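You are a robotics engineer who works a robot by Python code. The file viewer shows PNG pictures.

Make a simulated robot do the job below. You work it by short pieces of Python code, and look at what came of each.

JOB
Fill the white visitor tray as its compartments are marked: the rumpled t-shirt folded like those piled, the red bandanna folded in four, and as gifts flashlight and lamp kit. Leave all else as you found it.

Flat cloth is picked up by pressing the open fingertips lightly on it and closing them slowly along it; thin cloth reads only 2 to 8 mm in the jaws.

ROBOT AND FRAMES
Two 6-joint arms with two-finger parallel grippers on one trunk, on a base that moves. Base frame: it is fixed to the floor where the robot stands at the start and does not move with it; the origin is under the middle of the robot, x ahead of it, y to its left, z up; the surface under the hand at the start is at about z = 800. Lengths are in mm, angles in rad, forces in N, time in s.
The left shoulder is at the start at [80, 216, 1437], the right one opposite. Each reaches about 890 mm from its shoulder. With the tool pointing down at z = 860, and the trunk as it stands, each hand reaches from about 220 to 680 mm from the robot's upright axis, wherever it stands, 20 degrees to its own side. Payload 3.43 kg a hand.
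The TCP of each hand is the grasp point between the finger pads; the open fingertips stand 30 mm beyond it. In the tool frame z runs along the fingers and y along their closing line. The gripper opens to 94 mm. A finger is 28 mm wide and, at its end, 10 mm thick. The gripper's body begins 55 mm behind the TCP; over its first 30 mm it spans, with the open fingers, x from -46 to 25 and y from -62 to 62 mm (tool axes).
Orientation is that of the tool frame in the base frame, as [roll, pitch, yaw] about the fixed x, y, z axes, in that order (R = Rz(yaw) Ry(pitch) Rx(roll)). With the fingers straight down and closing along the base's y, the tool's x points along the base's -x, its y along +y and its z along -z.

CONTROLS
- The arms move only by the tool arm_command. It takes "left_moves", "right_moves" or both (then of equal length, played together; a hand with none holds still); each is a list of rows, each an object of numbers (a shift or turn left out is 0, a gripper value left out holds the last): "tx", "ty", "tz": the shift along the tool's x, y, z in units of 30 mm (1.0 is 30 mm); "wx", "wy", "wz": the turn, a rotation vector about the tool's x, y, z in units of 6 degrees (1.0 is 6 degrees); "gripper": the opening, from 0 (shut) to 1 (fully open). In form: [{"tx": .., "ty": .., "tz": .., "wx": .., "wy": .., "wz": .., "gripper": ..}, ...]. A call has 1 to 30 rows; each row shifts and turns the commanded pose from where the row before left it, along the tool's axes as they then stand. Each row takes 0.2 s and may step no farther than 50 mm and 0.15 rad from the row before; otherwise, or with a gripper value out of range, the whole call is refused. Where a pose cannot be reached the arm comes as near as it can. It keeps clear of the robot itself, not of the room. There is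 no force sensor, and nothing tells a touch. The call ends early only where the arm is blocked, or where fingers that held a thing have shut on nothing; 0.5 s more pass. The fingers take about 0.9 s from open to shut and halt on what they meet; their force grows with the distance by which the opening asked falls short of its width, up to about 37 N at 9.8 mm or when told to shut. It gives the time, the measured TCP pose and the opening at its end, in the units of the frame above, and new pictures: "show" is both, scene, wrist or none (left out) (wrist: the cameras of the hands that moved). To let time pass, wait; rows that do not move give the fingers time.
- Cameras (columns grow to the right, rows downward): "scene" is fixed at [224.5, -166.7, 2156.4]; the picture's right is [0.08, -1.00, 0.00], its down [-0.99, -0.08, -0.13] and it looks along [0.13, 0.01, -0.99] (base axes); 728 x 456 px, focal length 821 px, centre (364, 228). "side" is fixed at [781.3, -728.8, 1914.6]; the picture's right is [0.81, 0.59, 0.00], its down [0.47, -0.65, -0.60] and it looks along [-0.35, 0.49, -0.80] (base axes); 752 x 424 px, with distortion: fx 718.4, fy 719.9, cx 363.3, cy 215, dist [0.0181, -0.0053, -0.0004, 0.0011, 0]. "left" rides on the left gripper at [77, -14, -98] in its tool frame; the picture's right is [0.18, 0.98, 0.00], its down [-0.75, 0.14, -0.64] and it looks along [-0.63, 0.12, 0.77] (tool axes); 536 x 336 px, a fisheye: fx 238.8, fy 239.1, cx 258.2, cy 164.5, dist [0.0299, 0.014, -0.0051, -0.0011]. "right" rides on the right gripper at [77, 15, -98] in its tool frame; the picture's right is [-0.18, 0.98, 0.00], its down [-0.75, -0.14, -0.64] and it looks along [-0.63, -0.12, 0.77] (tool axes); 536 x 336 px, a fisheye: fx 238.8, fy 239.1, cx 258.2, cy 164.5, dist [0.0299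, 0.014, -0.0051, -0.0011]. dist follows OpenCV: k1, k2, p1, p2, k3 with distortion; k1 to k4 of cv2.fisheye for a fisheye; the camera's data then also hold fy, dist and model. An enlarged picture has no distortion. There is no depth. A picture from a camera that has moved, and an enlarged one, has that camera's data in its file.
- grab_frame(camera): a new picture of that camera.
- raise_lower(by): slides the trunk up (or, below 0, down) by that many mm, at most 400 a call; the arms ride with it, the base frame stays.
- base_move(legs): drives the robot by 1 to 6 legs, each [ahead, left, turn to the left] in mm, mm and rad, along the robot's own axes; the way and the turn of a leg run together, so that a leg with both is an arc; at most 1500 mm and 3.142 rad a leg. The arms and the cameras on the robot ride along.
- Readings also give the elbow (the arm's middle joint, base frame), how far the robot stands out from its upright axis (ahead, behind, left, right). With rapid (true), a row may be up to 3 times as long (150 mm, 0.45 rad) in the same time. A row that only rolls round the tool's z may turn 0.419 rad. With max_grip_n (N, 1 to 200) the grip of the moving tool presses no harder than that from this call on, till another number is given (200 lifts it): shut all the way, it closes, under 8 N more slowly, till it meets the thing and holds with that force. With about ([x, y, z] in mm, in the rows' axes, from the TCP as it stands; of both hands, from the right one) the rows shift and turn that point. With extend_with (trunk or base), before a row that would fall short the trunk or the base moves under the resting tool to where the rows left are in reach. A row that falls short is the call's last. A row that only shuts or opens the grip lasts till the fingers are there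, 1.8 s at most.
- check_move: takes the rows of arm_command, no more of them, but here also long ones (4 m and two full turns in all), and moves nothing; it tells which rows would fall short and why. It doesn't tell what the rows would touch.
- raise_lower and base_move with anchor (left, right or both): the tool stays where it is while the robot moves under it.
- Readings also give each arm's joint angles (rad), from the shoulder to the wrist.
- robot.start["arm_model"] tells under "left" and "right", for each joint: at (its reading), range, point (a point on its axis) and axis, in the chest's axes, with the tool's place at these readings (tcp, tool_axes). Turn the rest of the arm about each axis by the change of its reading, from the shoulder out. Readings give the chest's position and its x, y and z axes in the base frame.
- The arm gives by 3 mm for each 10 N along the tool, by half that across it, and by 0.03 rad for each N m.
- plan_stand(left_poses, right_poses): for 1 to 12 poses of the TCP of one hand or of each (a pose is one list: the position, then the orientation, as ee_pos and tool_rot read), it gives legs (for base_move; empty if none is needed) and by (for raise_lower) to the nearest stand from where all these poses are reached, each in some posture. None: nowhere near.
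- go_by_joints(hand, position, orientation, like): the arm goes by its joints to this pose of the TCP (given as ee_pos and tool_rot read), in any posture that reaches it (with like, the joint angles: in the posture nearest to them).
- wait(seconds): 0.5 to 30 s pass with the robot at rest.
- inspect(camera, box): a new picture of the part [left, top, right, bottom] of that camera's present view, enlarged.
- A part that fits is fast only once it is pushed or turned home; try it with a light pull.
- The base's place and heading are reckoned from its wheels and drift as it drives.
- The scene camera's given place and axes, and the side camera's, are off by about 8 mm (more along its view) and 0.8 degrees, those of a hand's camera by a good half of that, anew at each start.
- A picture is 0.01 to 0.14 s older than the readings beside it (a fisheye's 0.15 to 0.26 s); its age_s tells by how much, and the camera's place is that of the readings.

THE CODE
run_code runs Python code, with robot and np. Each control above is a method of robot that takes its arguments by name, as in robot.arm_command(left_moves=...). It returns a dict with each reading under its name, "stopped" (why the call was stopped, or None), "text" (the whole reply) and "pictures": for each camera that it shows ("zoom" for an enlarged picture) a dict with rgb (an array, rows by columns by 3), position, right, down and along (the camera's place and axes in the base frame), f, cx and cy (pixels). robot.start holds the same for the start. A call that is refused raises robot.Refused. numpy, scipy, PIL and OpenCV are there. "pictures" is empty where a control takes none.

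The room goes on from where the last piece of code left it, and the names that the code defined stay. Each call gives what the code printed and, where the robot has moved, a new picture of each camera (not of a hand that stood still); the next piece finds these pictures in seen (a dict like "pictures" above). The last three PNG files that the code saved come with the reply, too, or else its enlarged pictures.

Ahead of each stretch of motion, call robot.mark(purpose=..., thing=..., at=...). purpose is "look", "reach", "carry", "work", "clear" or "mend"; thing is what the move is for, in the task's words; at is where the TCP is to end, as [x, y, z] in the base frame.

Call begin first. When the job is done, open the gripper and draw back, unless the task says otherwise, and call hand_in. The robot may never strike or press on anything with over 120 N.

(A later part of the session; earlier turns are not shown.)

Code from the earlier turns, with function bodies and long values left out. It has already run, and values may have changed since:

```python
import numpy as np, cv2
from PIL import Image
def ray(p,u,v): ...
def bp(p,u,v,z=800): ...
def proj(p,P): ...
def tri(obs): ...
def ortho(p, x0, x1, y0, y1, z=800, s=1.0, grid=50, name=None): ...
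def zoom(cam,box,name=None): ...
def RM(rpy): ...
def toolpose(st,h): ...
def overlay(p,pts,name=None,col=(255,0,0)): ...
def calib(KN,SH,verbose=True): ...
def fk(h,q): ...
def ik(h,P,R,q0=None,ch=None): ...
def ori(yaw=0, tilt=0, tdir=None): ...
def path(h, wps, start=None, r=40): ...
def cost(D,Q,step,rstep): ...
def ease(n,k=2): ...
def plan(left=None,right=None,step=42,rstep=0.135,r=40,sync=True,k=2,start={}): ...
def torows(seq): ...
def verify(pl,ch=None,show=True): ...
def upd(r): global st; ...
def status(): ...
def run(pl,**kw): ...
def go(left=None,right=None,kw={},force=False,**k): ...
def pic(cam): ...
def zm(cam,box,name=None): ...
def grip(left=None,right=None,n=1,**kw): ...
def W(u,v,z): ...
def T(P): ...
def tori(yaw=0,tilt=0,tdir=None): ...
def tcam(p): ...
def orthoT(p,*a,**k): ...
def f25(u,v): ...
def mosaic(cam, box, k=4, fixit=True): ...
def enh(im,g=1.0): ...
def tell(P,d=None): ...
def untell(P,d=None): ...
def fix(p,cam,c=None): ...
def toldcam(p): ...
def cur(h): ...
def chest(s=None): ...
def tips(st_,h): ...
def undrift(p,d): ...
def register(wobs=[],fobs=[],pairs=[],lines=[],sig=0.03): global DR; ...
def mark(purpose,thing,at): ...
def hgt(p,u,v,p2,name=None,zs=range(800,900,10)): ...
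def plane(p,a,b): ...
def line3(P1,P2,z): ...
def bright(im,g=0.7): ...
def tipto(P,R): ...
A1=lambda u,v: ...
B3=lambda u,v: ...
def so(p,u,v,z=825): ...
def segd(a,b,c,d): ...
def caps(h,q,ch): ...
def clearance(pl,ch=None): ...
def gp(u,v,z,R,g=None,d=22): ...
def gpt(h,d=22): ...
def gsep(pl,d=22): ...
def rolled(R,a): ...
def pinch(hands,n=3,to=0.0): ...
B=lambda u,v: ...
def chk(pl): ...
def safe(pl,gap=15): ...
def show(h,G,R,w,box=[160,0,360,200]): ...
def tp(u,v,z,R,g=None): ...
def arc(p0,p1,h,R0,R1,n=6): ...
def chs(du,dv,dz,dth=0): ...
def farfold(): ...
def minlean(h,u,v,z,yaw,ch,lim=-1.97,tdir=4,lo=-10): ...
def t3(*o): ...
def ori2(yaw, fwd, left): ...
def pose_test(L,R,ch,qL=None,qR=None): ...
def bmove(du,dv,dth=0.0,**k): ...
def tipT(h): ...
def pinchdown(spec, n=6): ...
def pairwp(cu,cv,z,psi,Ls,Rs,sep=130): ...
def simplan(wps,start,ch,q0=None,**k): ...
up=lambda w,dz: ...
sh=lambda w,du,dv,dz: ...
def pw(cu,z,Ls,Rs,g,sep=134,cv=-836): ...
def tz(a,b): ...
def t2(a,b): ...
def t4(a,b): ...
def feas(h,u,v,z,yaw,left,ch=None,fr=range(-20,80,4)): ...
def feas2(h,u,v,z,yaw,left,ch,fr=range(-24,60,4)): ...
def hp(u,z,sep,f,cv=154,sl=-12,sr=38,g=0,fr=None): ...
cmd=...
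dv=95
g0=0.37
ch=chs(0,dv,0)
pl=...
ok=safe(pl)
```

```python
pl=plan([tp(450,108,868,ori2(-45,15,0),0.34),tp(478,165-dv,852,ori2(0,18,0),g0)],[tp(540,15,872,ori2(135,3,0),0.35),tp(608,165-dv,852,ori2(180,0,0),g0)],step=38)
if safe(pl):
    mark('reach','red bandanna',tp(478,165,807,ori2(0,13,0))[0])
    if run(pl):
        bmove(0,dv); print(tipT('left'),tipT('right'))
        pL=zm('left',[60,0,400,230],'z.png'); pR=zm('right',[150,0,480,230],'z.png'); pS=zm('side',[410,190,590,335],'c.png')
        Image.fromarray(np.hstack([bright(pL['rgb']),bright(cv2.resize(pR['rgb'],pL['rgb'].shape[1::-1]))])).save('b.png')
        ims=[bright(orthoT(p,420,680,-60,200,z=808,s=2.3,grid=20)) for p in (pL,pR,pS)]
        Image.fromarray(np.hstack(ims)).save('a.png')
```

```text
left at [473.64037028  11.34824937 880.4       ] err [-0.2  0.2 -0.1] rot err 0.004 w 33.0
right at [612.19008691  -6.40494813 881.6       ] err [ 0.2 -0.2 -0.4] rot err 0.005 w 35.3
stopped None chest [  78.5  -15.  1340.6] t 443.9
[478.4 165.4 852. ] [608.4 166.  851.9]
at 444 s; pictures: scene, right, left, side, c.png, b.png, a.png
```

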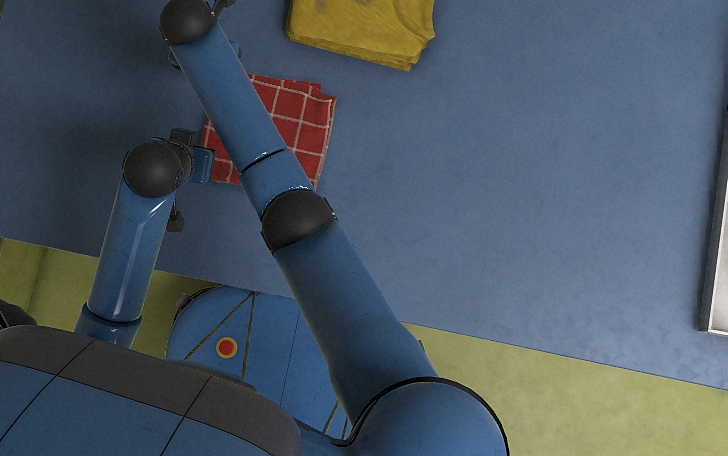

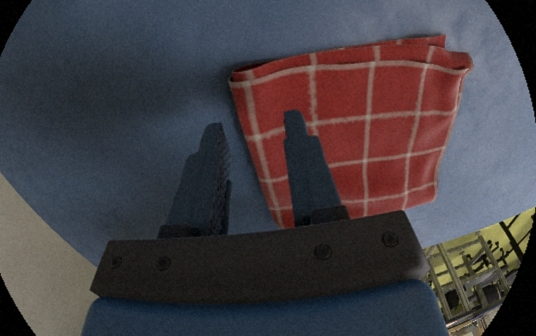

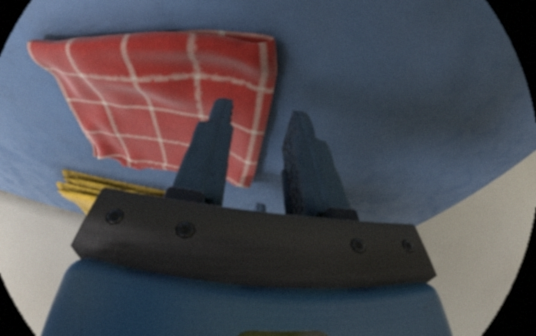

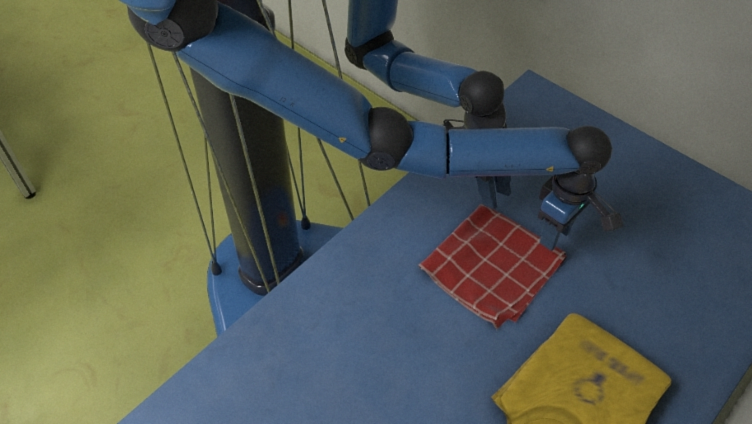

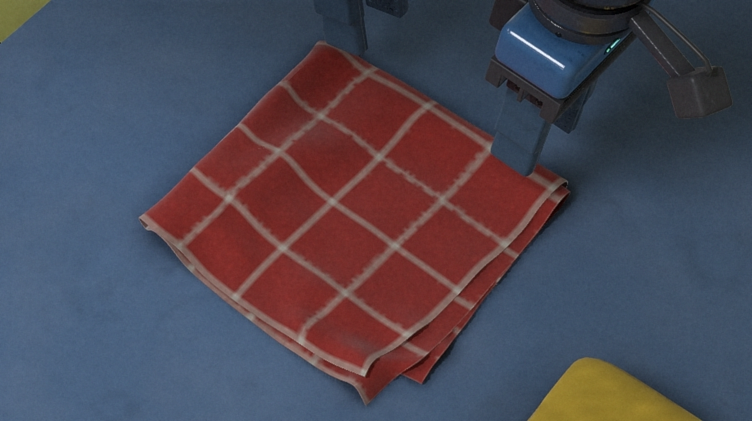

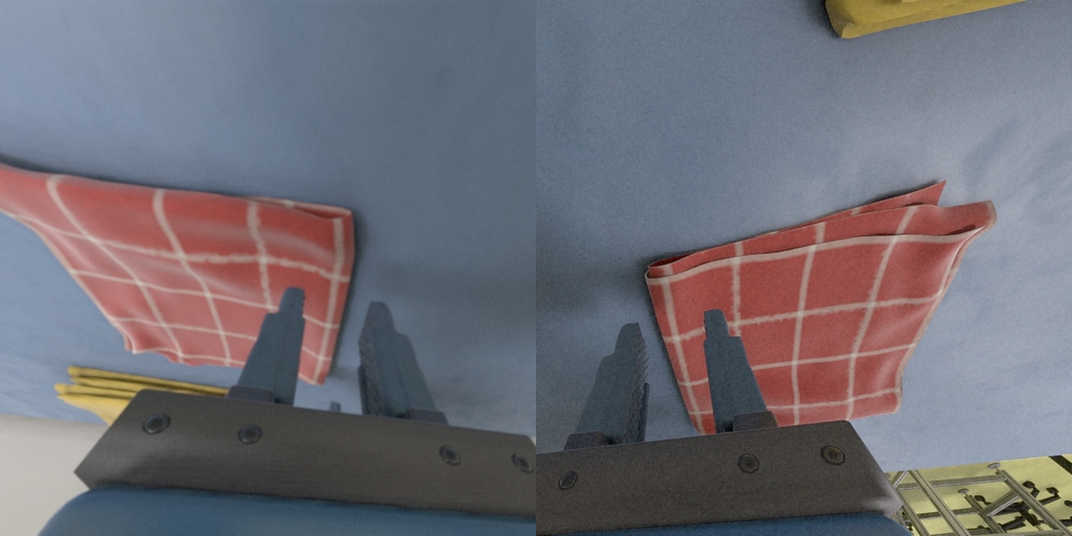

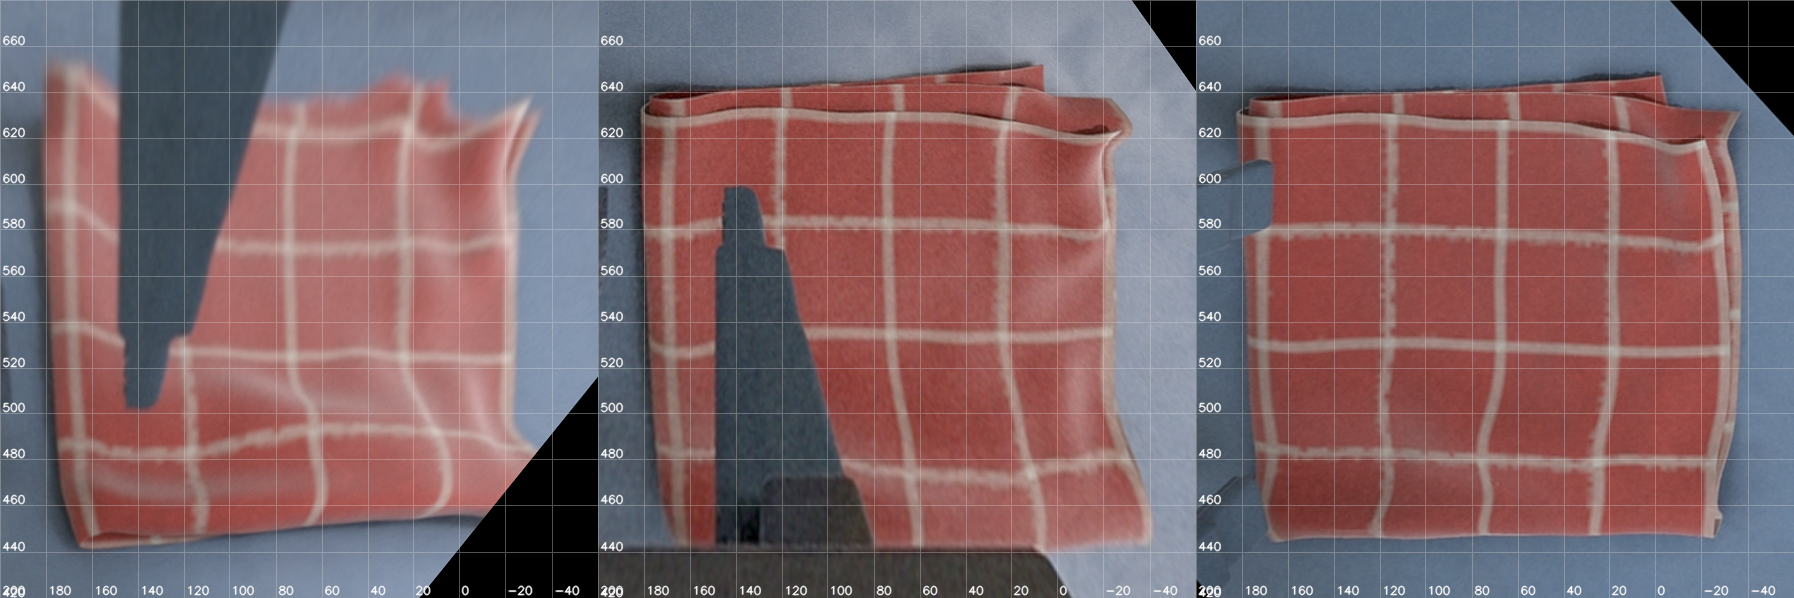

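```python
pl=plan([tp(479,163,807.8,ori2(0,13,-2),g0)],[tp(606,166.5,805.6,ori2(180,0,-2),g0)],step=18)
if safe(pl):
    run(pl); print(tipT('left'),tipT('right')); cmd={h:pl[h][-1] for h in pl}
    pL=zm('left',[170,40,370,190],'z.png'); pR=zm('right',[160,40,360,190],'z.png')
    Image.fromarray(np.hstack([bright(pL['rgb']),bright(cv2.resize(pR['rgb'],pL['rgb'].shape[1::-1]))])).save('b.png')
```

```text
left at [488.56606471 104.17832879 837.        ] err [-0.4  0.2 -0. ] rot err 0.003 w 33.0
right at [621.6851328   90.36950151 835.3       ] err [-0.5 -0.4 -0.3] rot err 0.006 w 35.3
[478.6 163.2 807.8] [605.7 166.2 805.3]
at 446 s; pictures: scene, right, left, side, z.png, b.png
```

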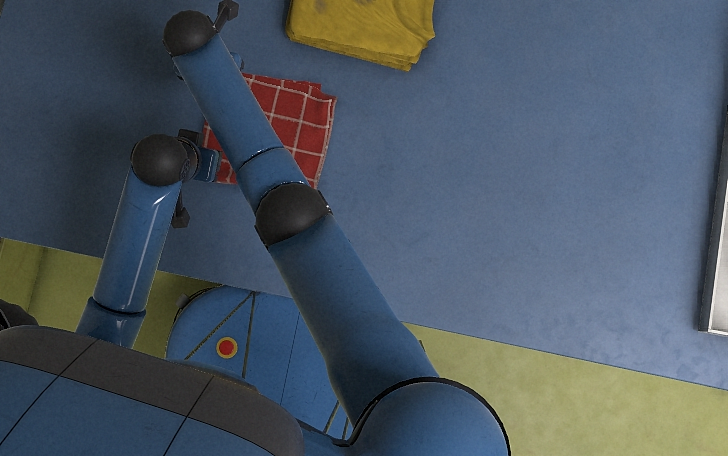

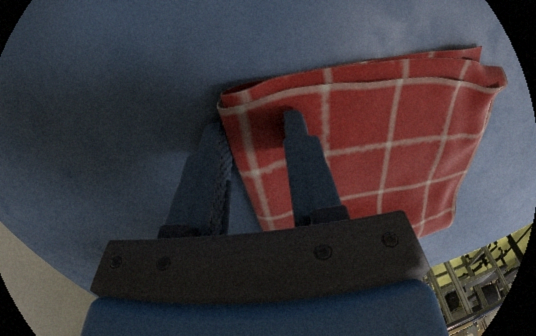

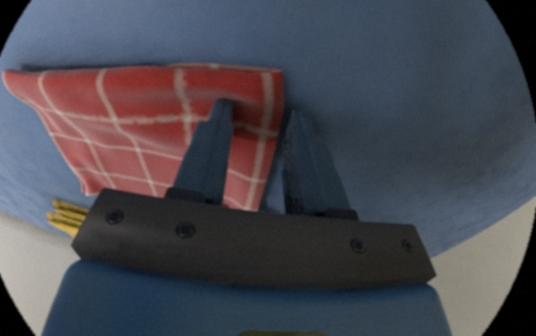

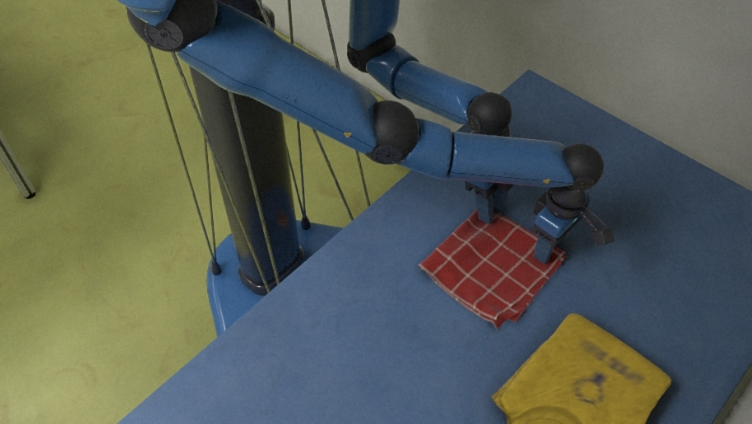

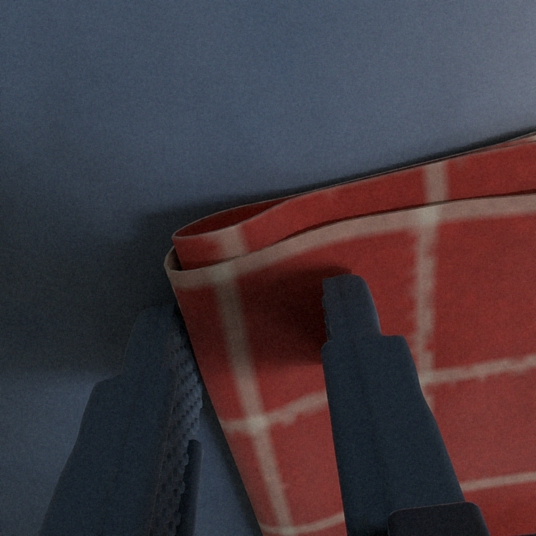

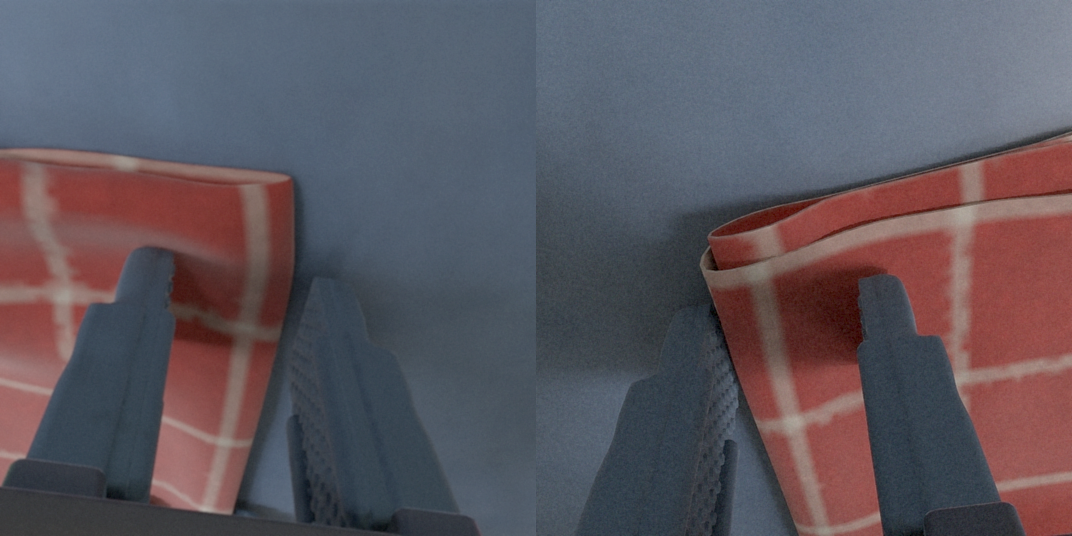

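```python
gs=[0.3,0.22,0.14,0.06,0.0,0.0]
pl={'left':[cmd['left']]+[tp(479,163,806.8,ori2(0,13,-2),g) for g in gs],'right':[cmd['right']]+[tp(606,166.5,804.8,ori2(180,0,-2),g) for g in gs]}
if safe(pl):
    mark('carry','red bandanna',tp(880,-760,815,ori2(-90,30,0))[0]); run(pl); print(tipT('left'),tipT('right')); cmd={h:pl[h][-1] for h in pl}
    pL=zm('left',[170,40,370,190],'z.png'); pR=zm('right',[160,40,360,190],'z.png'); pS=zm('side',[410,190,590,335],'c.png')
    Image.fromarray(np.hstack([bright(pL['rgb']),bright(cv2.resize(pR['rgb'],pL['rgb'].shape[1::-1]))])).save('b.png')
```

```text
left at [489.17876179 104.451463   836.5       ] err [0.2 0.5 0.5] rot err 0.002 w 0.0
right at [621.49418618  90.57816244 834.7       ] err [-0.6 -0.2 -0.1] rot err 0.004 w 8.9
[479.2 163.5 807.3] [605.4 166.3 804.7]
at 457 s; pictures: scene, right, left, side, z.png, c.png, b.png
```

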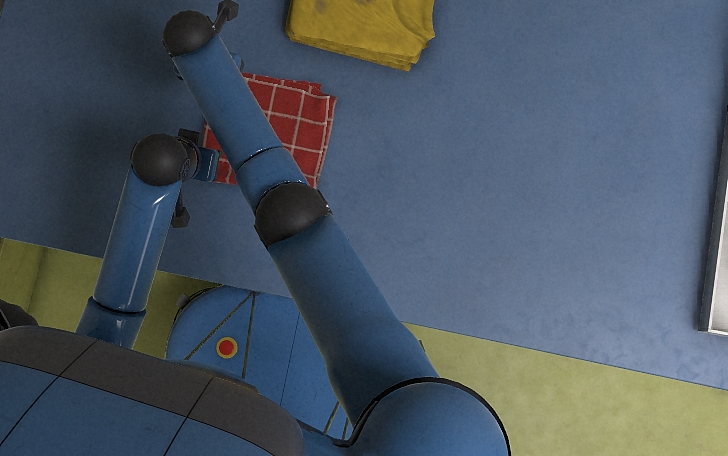

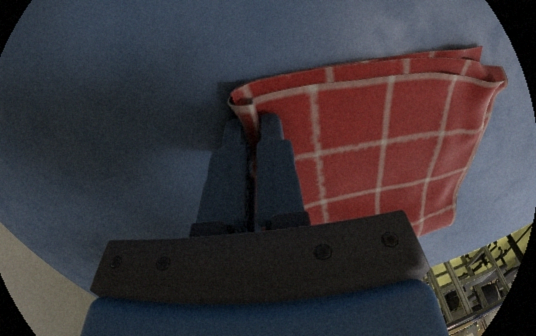

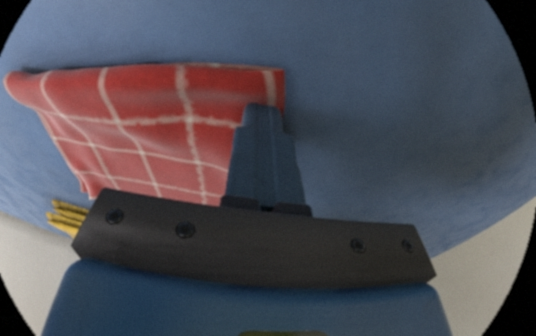

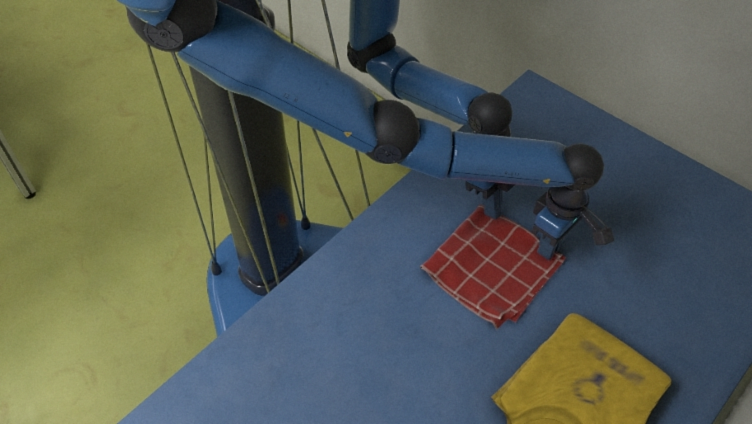

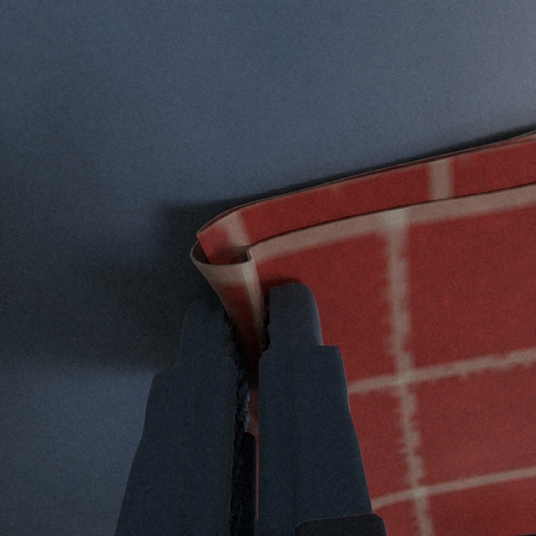

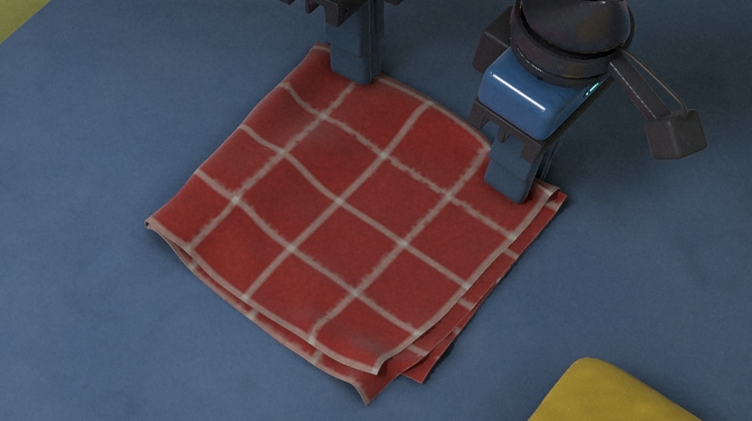

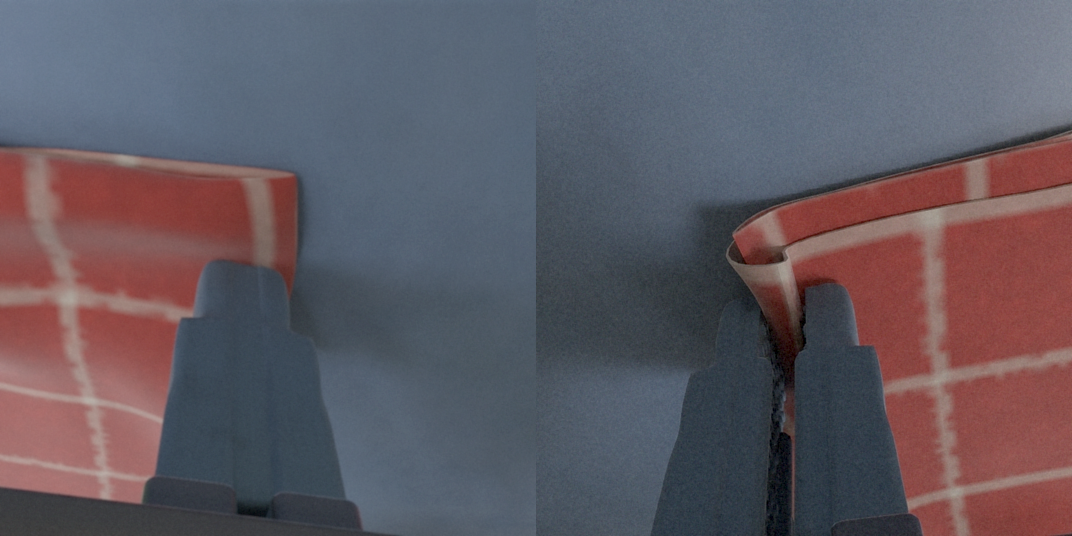

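```python
ch=chest(); R_=cur('right')
for u_,fl,sc in ((480,4,-7),(480,6,-7),(480,8,-7),(486,6,-7),(486,8,-7),(486,10,-7),(480,6,-5),(480,8,-5)):
    print(u_,fl,sc,end=' '); pose_test(tp(u_,160,805,ori2(0,fl,sc)),R_,ch)
pL=zm('left',[120,30,370,230],'z.png'); pS=zm('side',[460,195,580,285],'c.png')
Image.fromarray(np.hstack([bright(orthoT(p,430,560,100,200,z=808,s=5,grid=10)) for p in (pL,pS)])).save('a.png')
```

```text
480 4 -7 L [-0.07 -0.11  0.    1.99  0.12 -1.8   0.08] 0.0 R [-0.71  0.81  0.    0.64 -0.02 -1.47 -2.4 ] 0.0 gap [16  2  1]
480 6 -7 L [-0.07 -0.13  0.    2.01  0.12 -1.77  0.08] 0.0 R [-0.71  0.81  0.    0.64 -0.02 -1.47 -2.4 ] 0.0 gap [22  2  1]
480 8 -7 L [-0.08 -0.15  0.    2.03  0.12 -1.73  0.07] 0.0 R [-0.71  0.81  0.    0.64 -0.02 -1.47 -2.4 ] 0.0 gap [28  2  1]
486 6 -7 L [-0.07 -0.11  0.    1.99  0.12 -1.77  0.08] 0.0 R [-0.71  0.81  0.    0.64 -0.02 -1.47 -2.4 ] 0.0 gap [18  2  1]
486 8 -7 L [-0.07 -0.14  0.    2.01  0.12 -1.73  0.07] 0.0 R [-0.71  0.81  0.    0.64 -0.02 -1.47 -2.4 ] 0.0 gap [24  2  1]
486 10 -7 L [-0.08 -0.16  0.    2.03  0.11 -1.69  0.07] 0.0 R [-0.71  0.81  0.    0.64 -0.02 -1.47 -2.4 ] 0.0 gap [30  2  1]
480 6 -5 L [-0.1  -0.13  0.    2.01  0.08 -1.77  0.09] 0.0 R [-0.71  0.81  0.    0.64 -0.02 -1.47 -2.4 ] 0.0 gap [17  2  1]
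480 8 -5 L [-0.1  -0.15  0.    2.03  0.08 -1.73  0.09] 0.0 R [-0.71  0.81  0.    0.64 -0.02 -1.47 -2.4 ] 0.0 gap [22  2  1]
at 457 s; pictures: z.png, c.png, a.png
```

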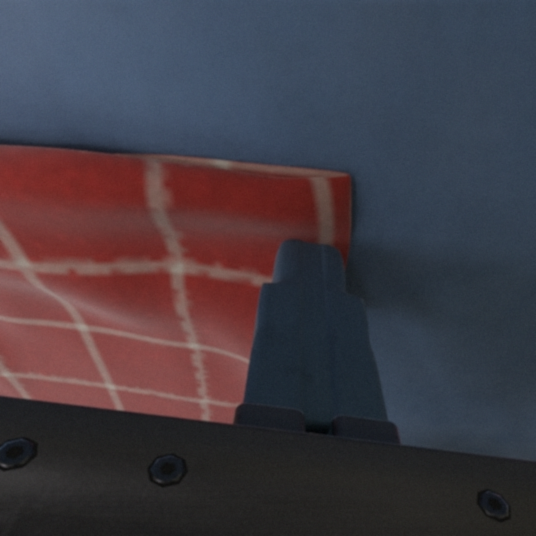

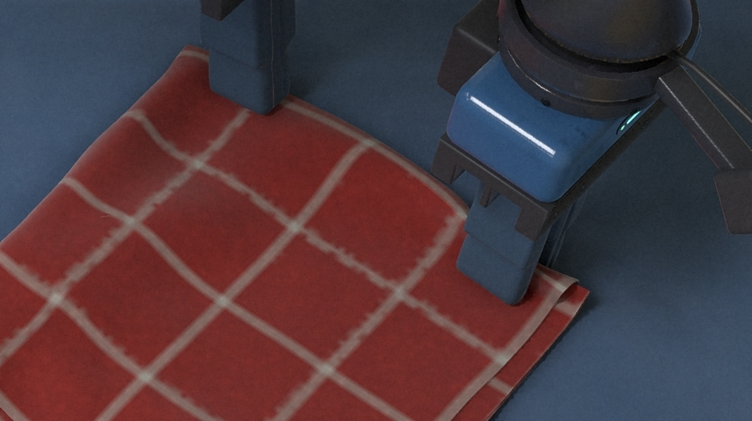

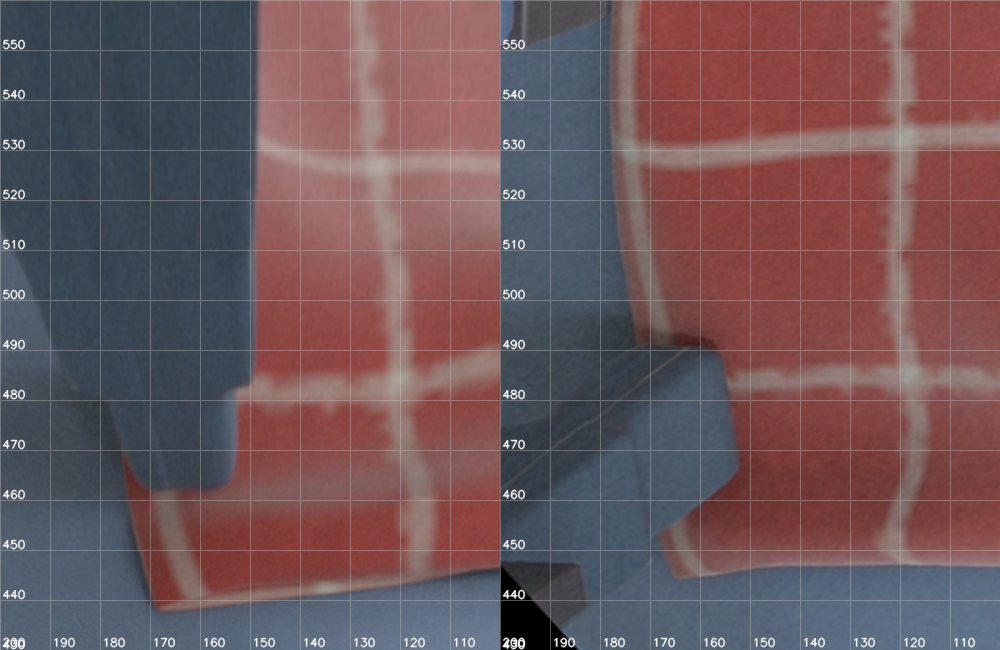

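```python
g1=0.41
seq=[cmd['left'],tp(479,163,814,ori2(0,12,-3),0.1),tp(479.5,163.5,820,ori2(0,10,-5),0.3),tp(480,164,821,ori2(0,8,-7),g1),tp(480,164,819,ori2(0,7,-7),g1),tp(480,164,814,ori2(0,7,-7),g1),tp(480,164,807,ori2(0,7,-7),g1),tp(480,164,803.4,ori2(0,7,-7),g1)]
pl={'left':seq}
if safe(pl):
    mark('mend','red bandanna',seq[-1][0]); run(pl); print(tipT('left')); cmd['left']=seq[-1]
    pL=zm('left',[170,40,370,190],'z.png'); Image.fromarray(bright(pL['rgb'])).save('b.png'); pS=zm('side',[460,195,580,285],'c.png')
```

```text
left at [493.62954325 107.75760039 834.6       ] err [0.1 0.7 1.6] rot err 0.004 w 38.9
[480.  164.8 805. ]
at 459 s; pictures: scene, left, side, z.png, b.png, c.png
```

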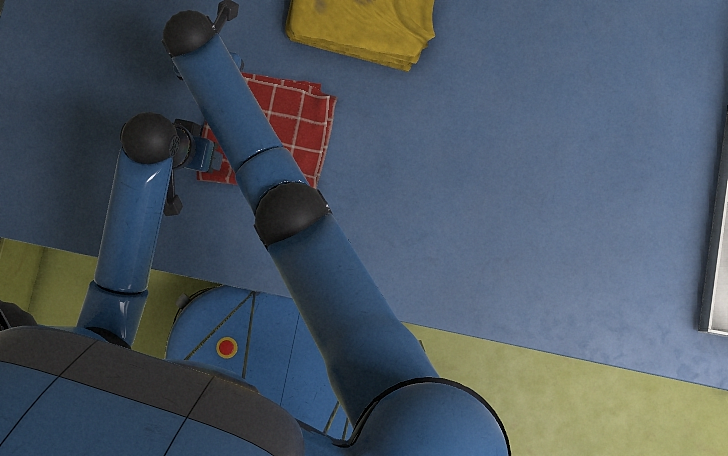

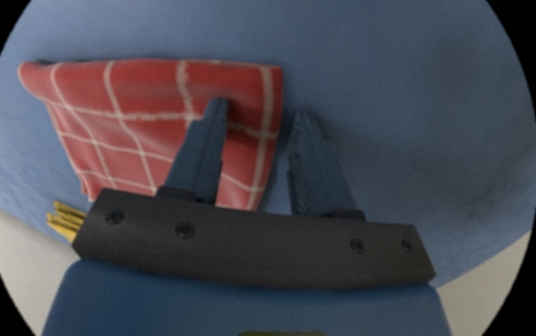

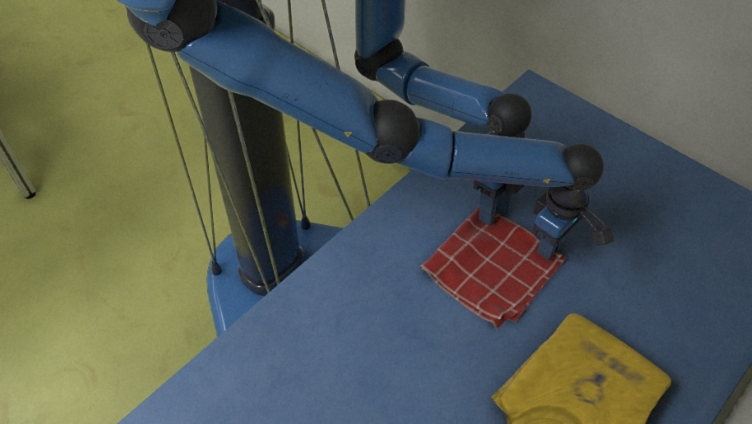

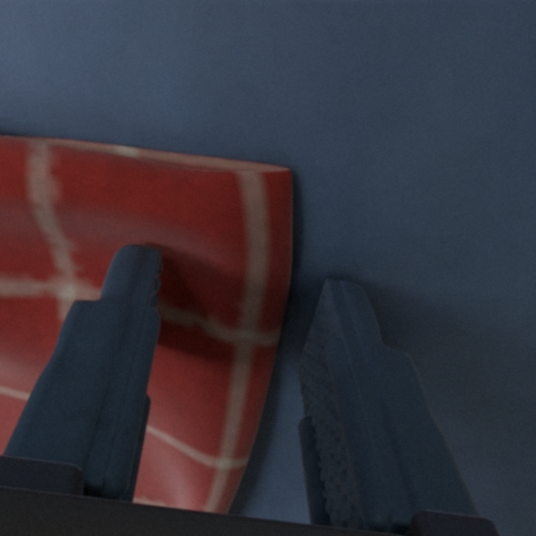

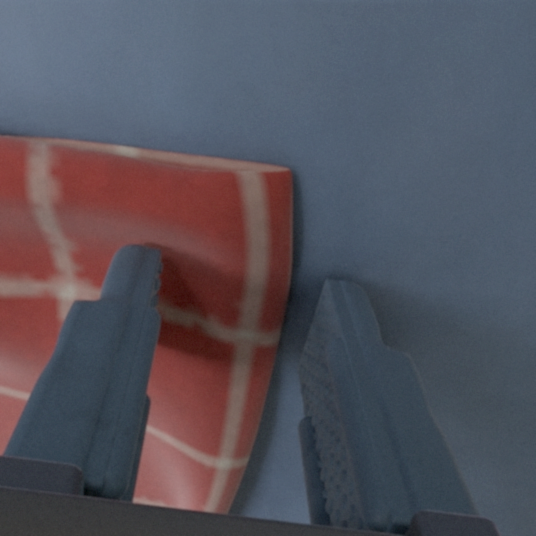

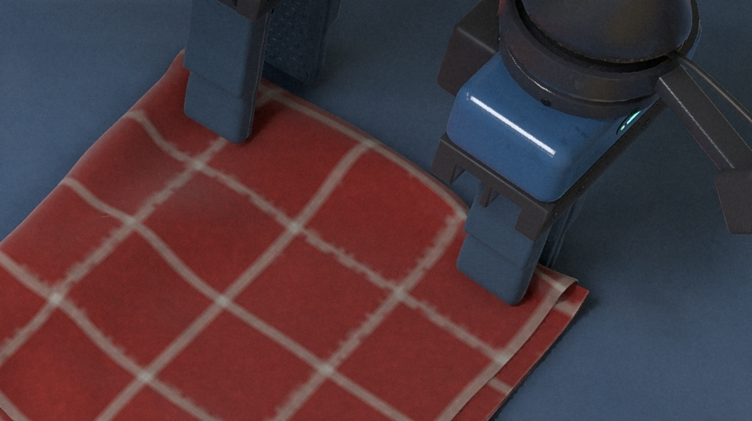

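```python
sch=[(163,803.0,7,0.35),(161.5,802.8,7.2,0.28),(160.5,802.6,7.6,0.21),(160,802.5,8.2,0.14),(159.6,802.5,8.8,0.07),(159.4,802.7,9,0.0),(159.3,803,9,0.0),(159.2,803.4,9,0.0)]
seq=[cmd['left']]+[tp(480,v_,z_,ori2(0,7,-s_),g) for v_,z_,s_,g in sch]
pl={'left':seq}
if safe(pl):
    run(pl); print(tipT('left')); cmd['left']=seq[-1]
    pL=zm('left',[170,40,370,190],'z.png'); Image.fromarray(bright(pL['rgb'])).save('b.png'); pS=zm('side',[410,190,590,335],'c.png')
```

```text
left at [493.24373926 103.57057814 832.9       ] err [0.2 0.3 0.1] rot err 0.002 w 2.0
[480.2 159.5 803.5]
at 461 s; pictures: scene, left, side, z.png, b.png, c.png
```

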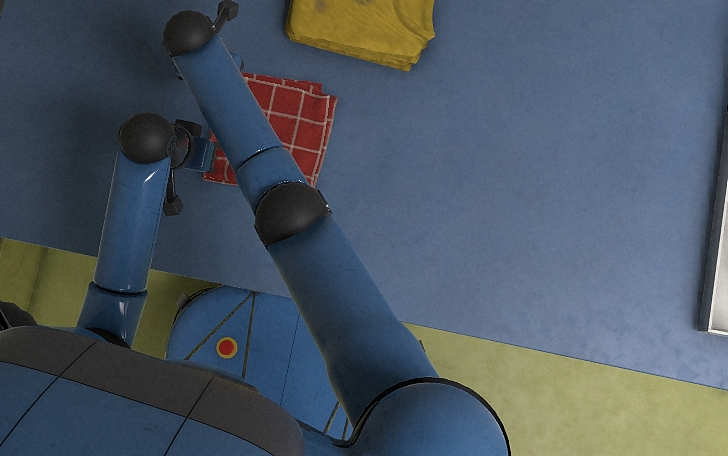

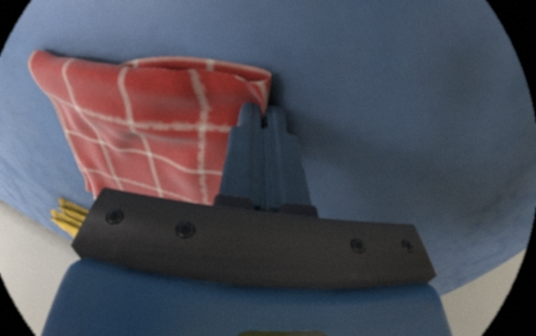

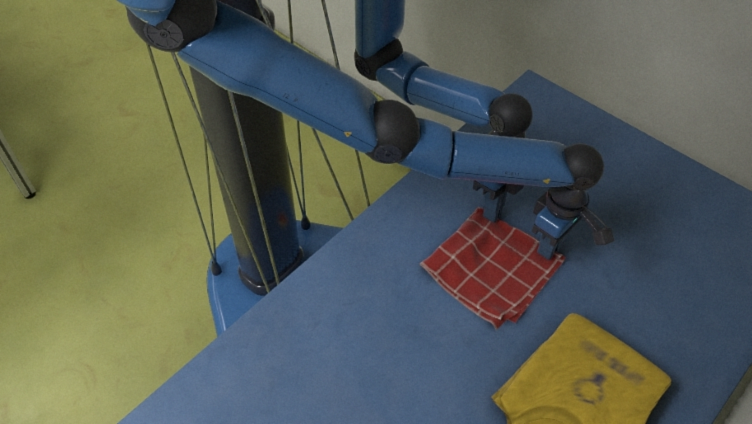

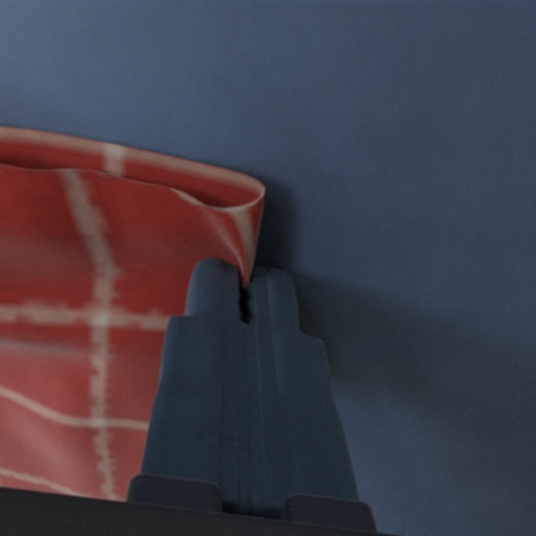

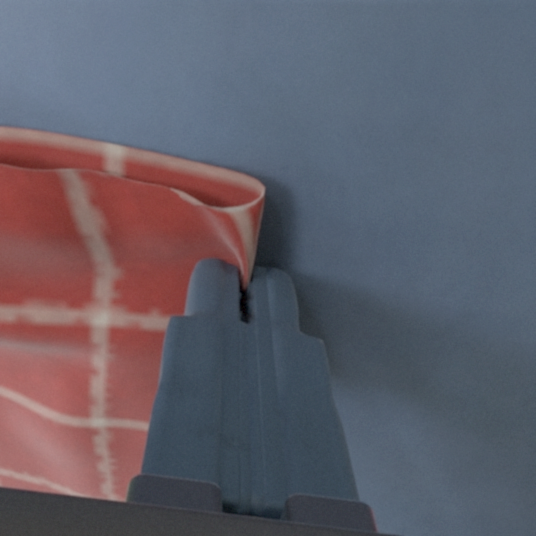

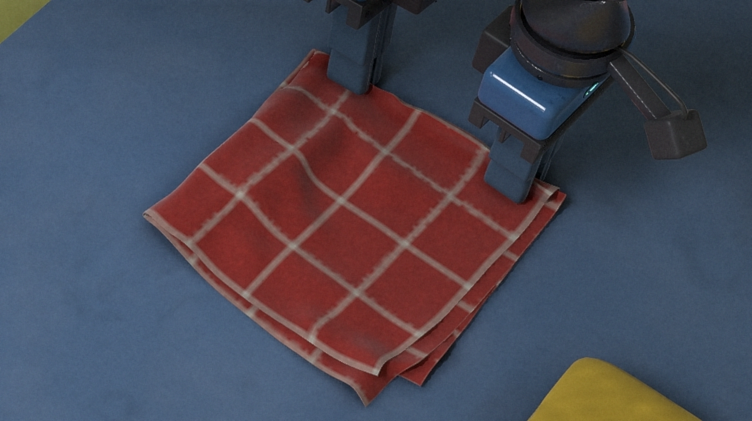

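```python
pl=plan([tp(480,157,835,ori2(0,10,-7),0),tp(480,146,872,ori2(0,15,-5),0)],[tp(606,162,837,ori2(180,0,-2),0),tp(606,148,875,ori2(180,0,-2),0)],step=20,r=15,start={h:cmd[h][:2] for h in cmd})
ok=safe(pl); clearance(pl); verify(pl)
if ok:
    mark('carry','red bandanna',tp(880,-760,815,ori2(-90,30,0))[0]); run(pl); print(tipT('left'),tipT('right')); cmd={h:pl[h][-1] for h in pl}
    pL=zm('left',[100,0,370,200],'z.png'); pR=zm('right',[180,0,450,200],'z.png'); pS=zm('side',[410,190,590,335],'c.png')
    Image.fromarray(np.hstack([bright(pL['rgb']),bright(cv2.resize(pR['rgb'],pL['rgb'].shape[1::-1]))])).save('b.png')
```

```text
arm gap [31, 31, 31, 31, 33, 35, 35] lowest body z 871
left rows 6 maxerr 0.0 bad [] qmin [-0.16 -0.17  0.    2.01  0.05 -1.8   0.06] qmax [-0.05 -0.14  0.    2.25  0.16 -1.74  0.15] dq 0.06 elbow end [151. 189. 977.]
right rows 6 maxerr 0.0 bad [] qmin [-0.71  0.72  0.    0.62 -0.03 -1.76 -2.43] qmax [-0.69  0.81  0.    1.02 -0.03 -1.46 -2.4 ] dq 0.1 elbow end [ 356.  -98. 1093.]
left at [486.6808127   88.74667869 901.5       ] err [-0.4  0.2  0.6] rot err 0.005 w 2.0
right at [619.67588066  72.14059847 905.        ] err [-0.2 -0.3  0. ] rot err 0.004 w 8.6
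[479.6 146.2 872.6] [605.9 147.8 875. ]
at 462 s; pictures: scene, right, left, side, z.png, c.png, b.png
```

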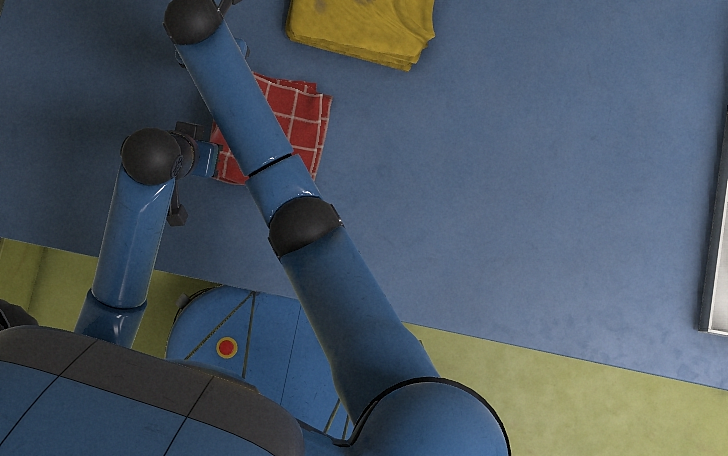

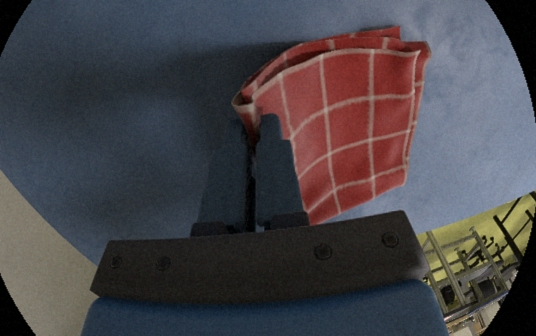

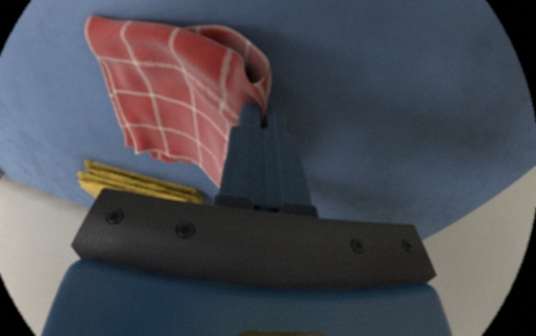

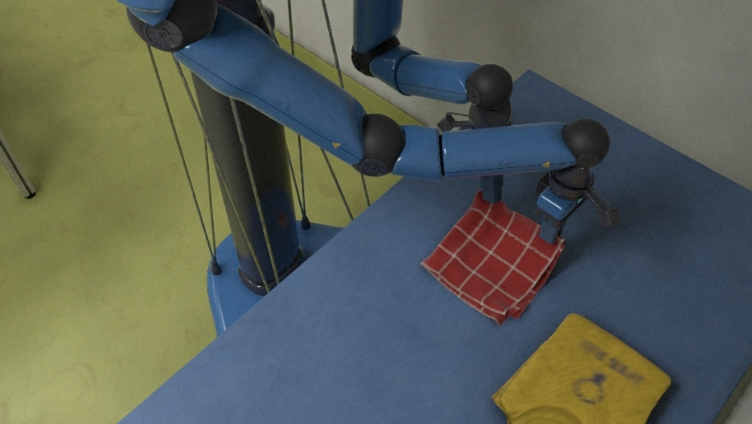

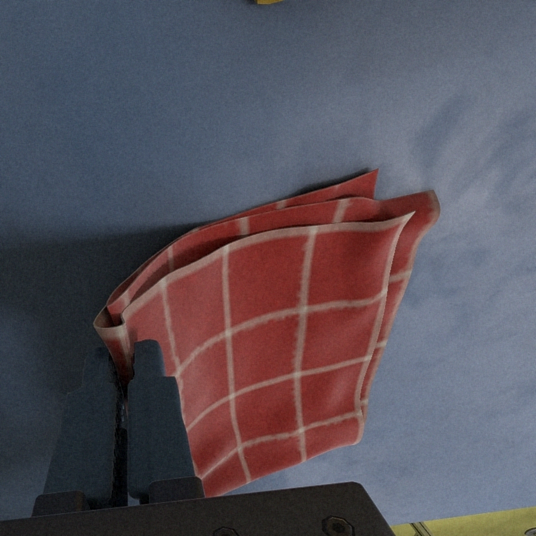

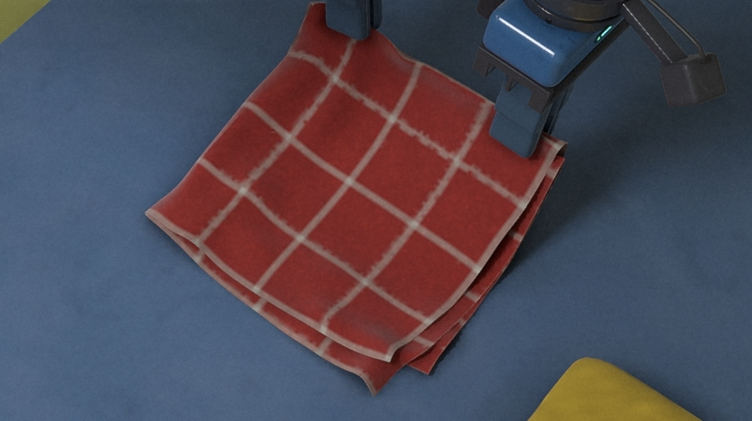

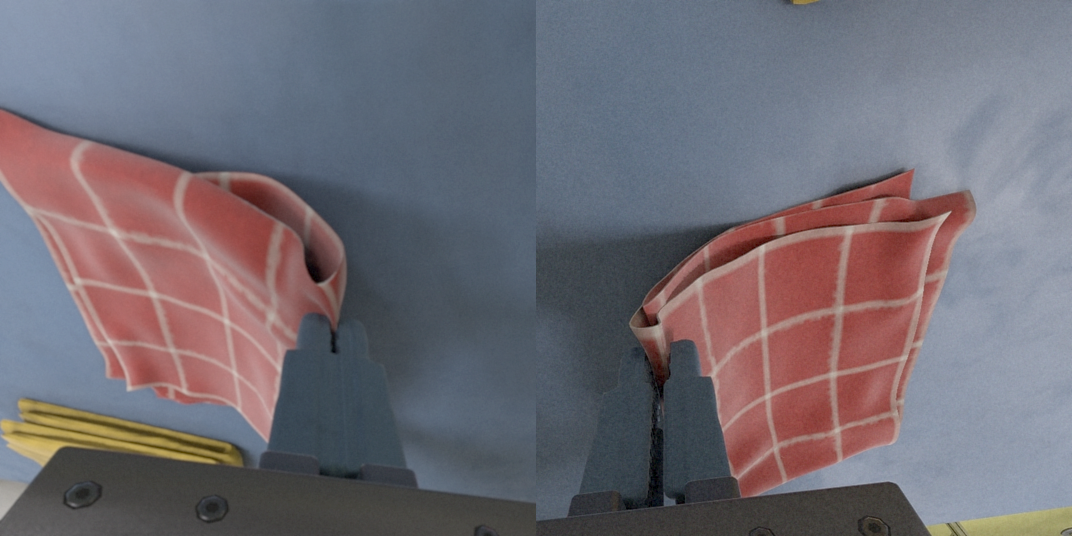

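```python
upd(robot.raise_lower(by=155)); status(); print(tipT('left'),tipT('right'))
pL=zm('left',[130,0,400,200],'z.png'); pR=zm('right',[130,0,400,200],'z.png'); pS=zm('side',[450,120,640,300],'c.png')
Image.fromarray(np.hstack([bright(pL['rgb']),bright(cv2.resize(pR['rgb'],pL['rgb'].shape[1::-1]))])).save('b.png')
```

```text
left [ 487.11584887   89.52817951 1055.4       ] z [ 0.24 -0.11 -0.96] y [ 0.14  0.99 -0.08] w 2.0 q [-0.162, -0.176, 0.0, 2.248, 0.049, -1.801, 0.148]
right [ 619.57155019   72.04512516 1059.7       ] z [-0.   -0.03 -1.  ] y [-0.13 -0.99  0.03] w 8.6 q [-0.688, 0.714, 0.0, 1.03, -0.024, -1.763, -2.429]
t 464.7 base [59.3, -11.5, -0.053] chest [57.2, -13.4, 1496.2]
[ 479.9  147.  1026.5] [ 605.8  147.7 1029.7]
at 465 s; pictures: scene, right, left, side, z.png, c.png, b.png
```

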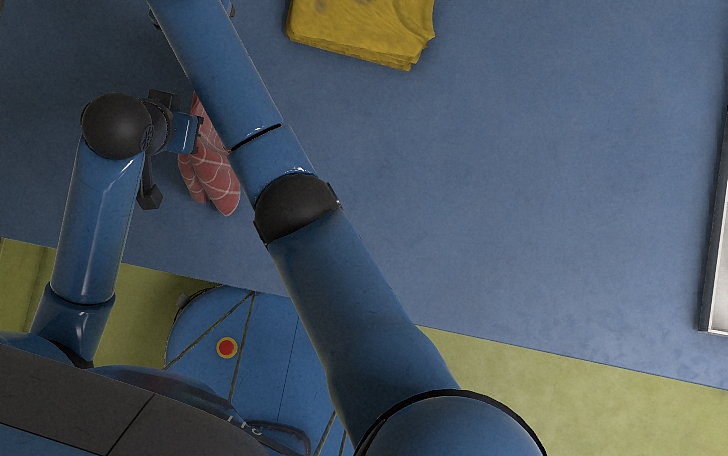

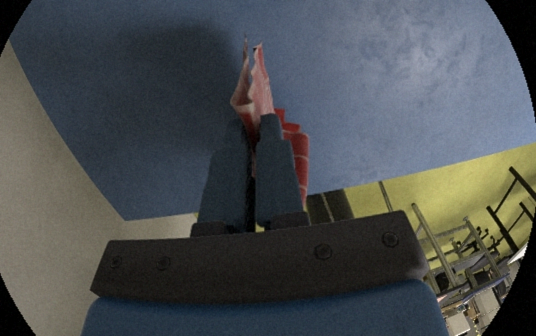

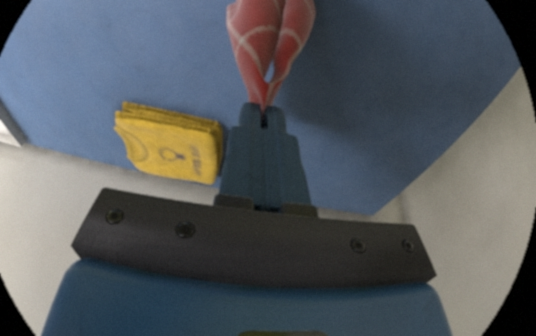

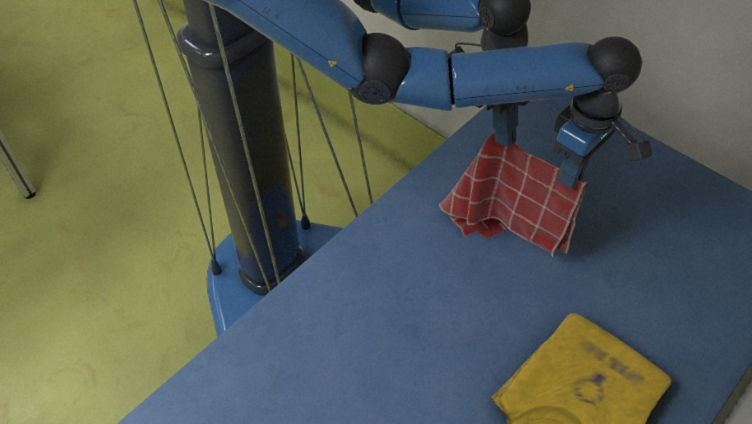

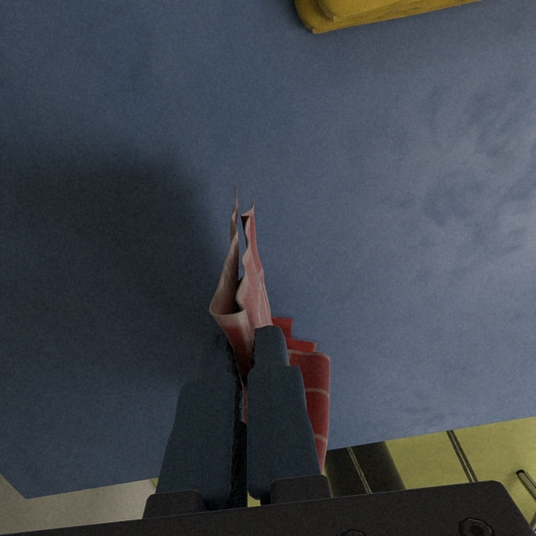

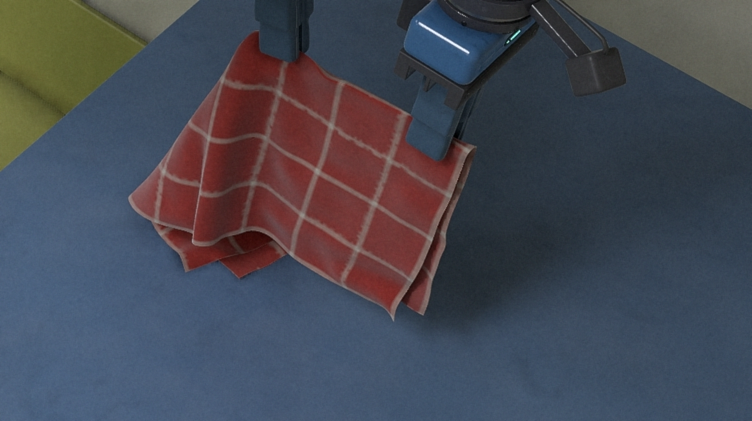

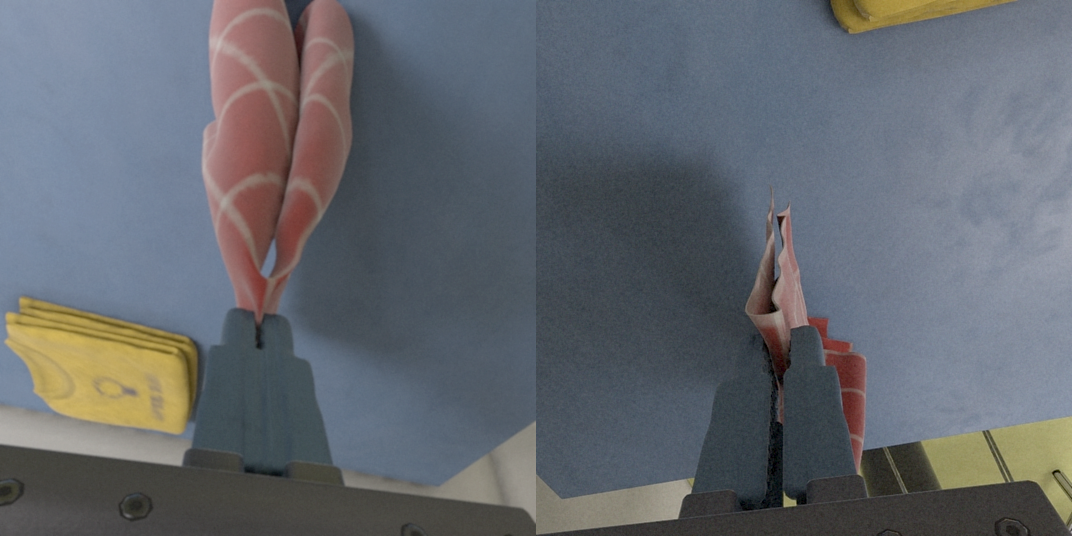

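```python
p1=zm('side',[435,135,535,250],'z.png'); p2=zm('scene',[160,80,270,230],'z.png'); p3=zm('right',[215,25,325,150],'z.png'); p4=zm('right',[255,95,335,215],'z.png')
Image.fromarray(cv2.resize(bright(p1['rgb']),None,fx=1.8,fy=1.8,interpolation=cv2.INTER_CUBIC)).save('a.png')
Image.fromarray(cv2.resize(bright(p2['rgb']),None,fx=1.8,fy=1.8,interpolation=cv2.INTER_CUBIC)).save('b.png')
Image.fromarray(cv2.resize(np.hstack([bright(p3['rgb']),bright(p4['rgb'])]),None,fx=1.5,fy=1.5,interpolation=cv2.INTER_CUBIC)).save('c.png')
```

```text
at 466 s; pictures: a.png, b.png, c.png
```

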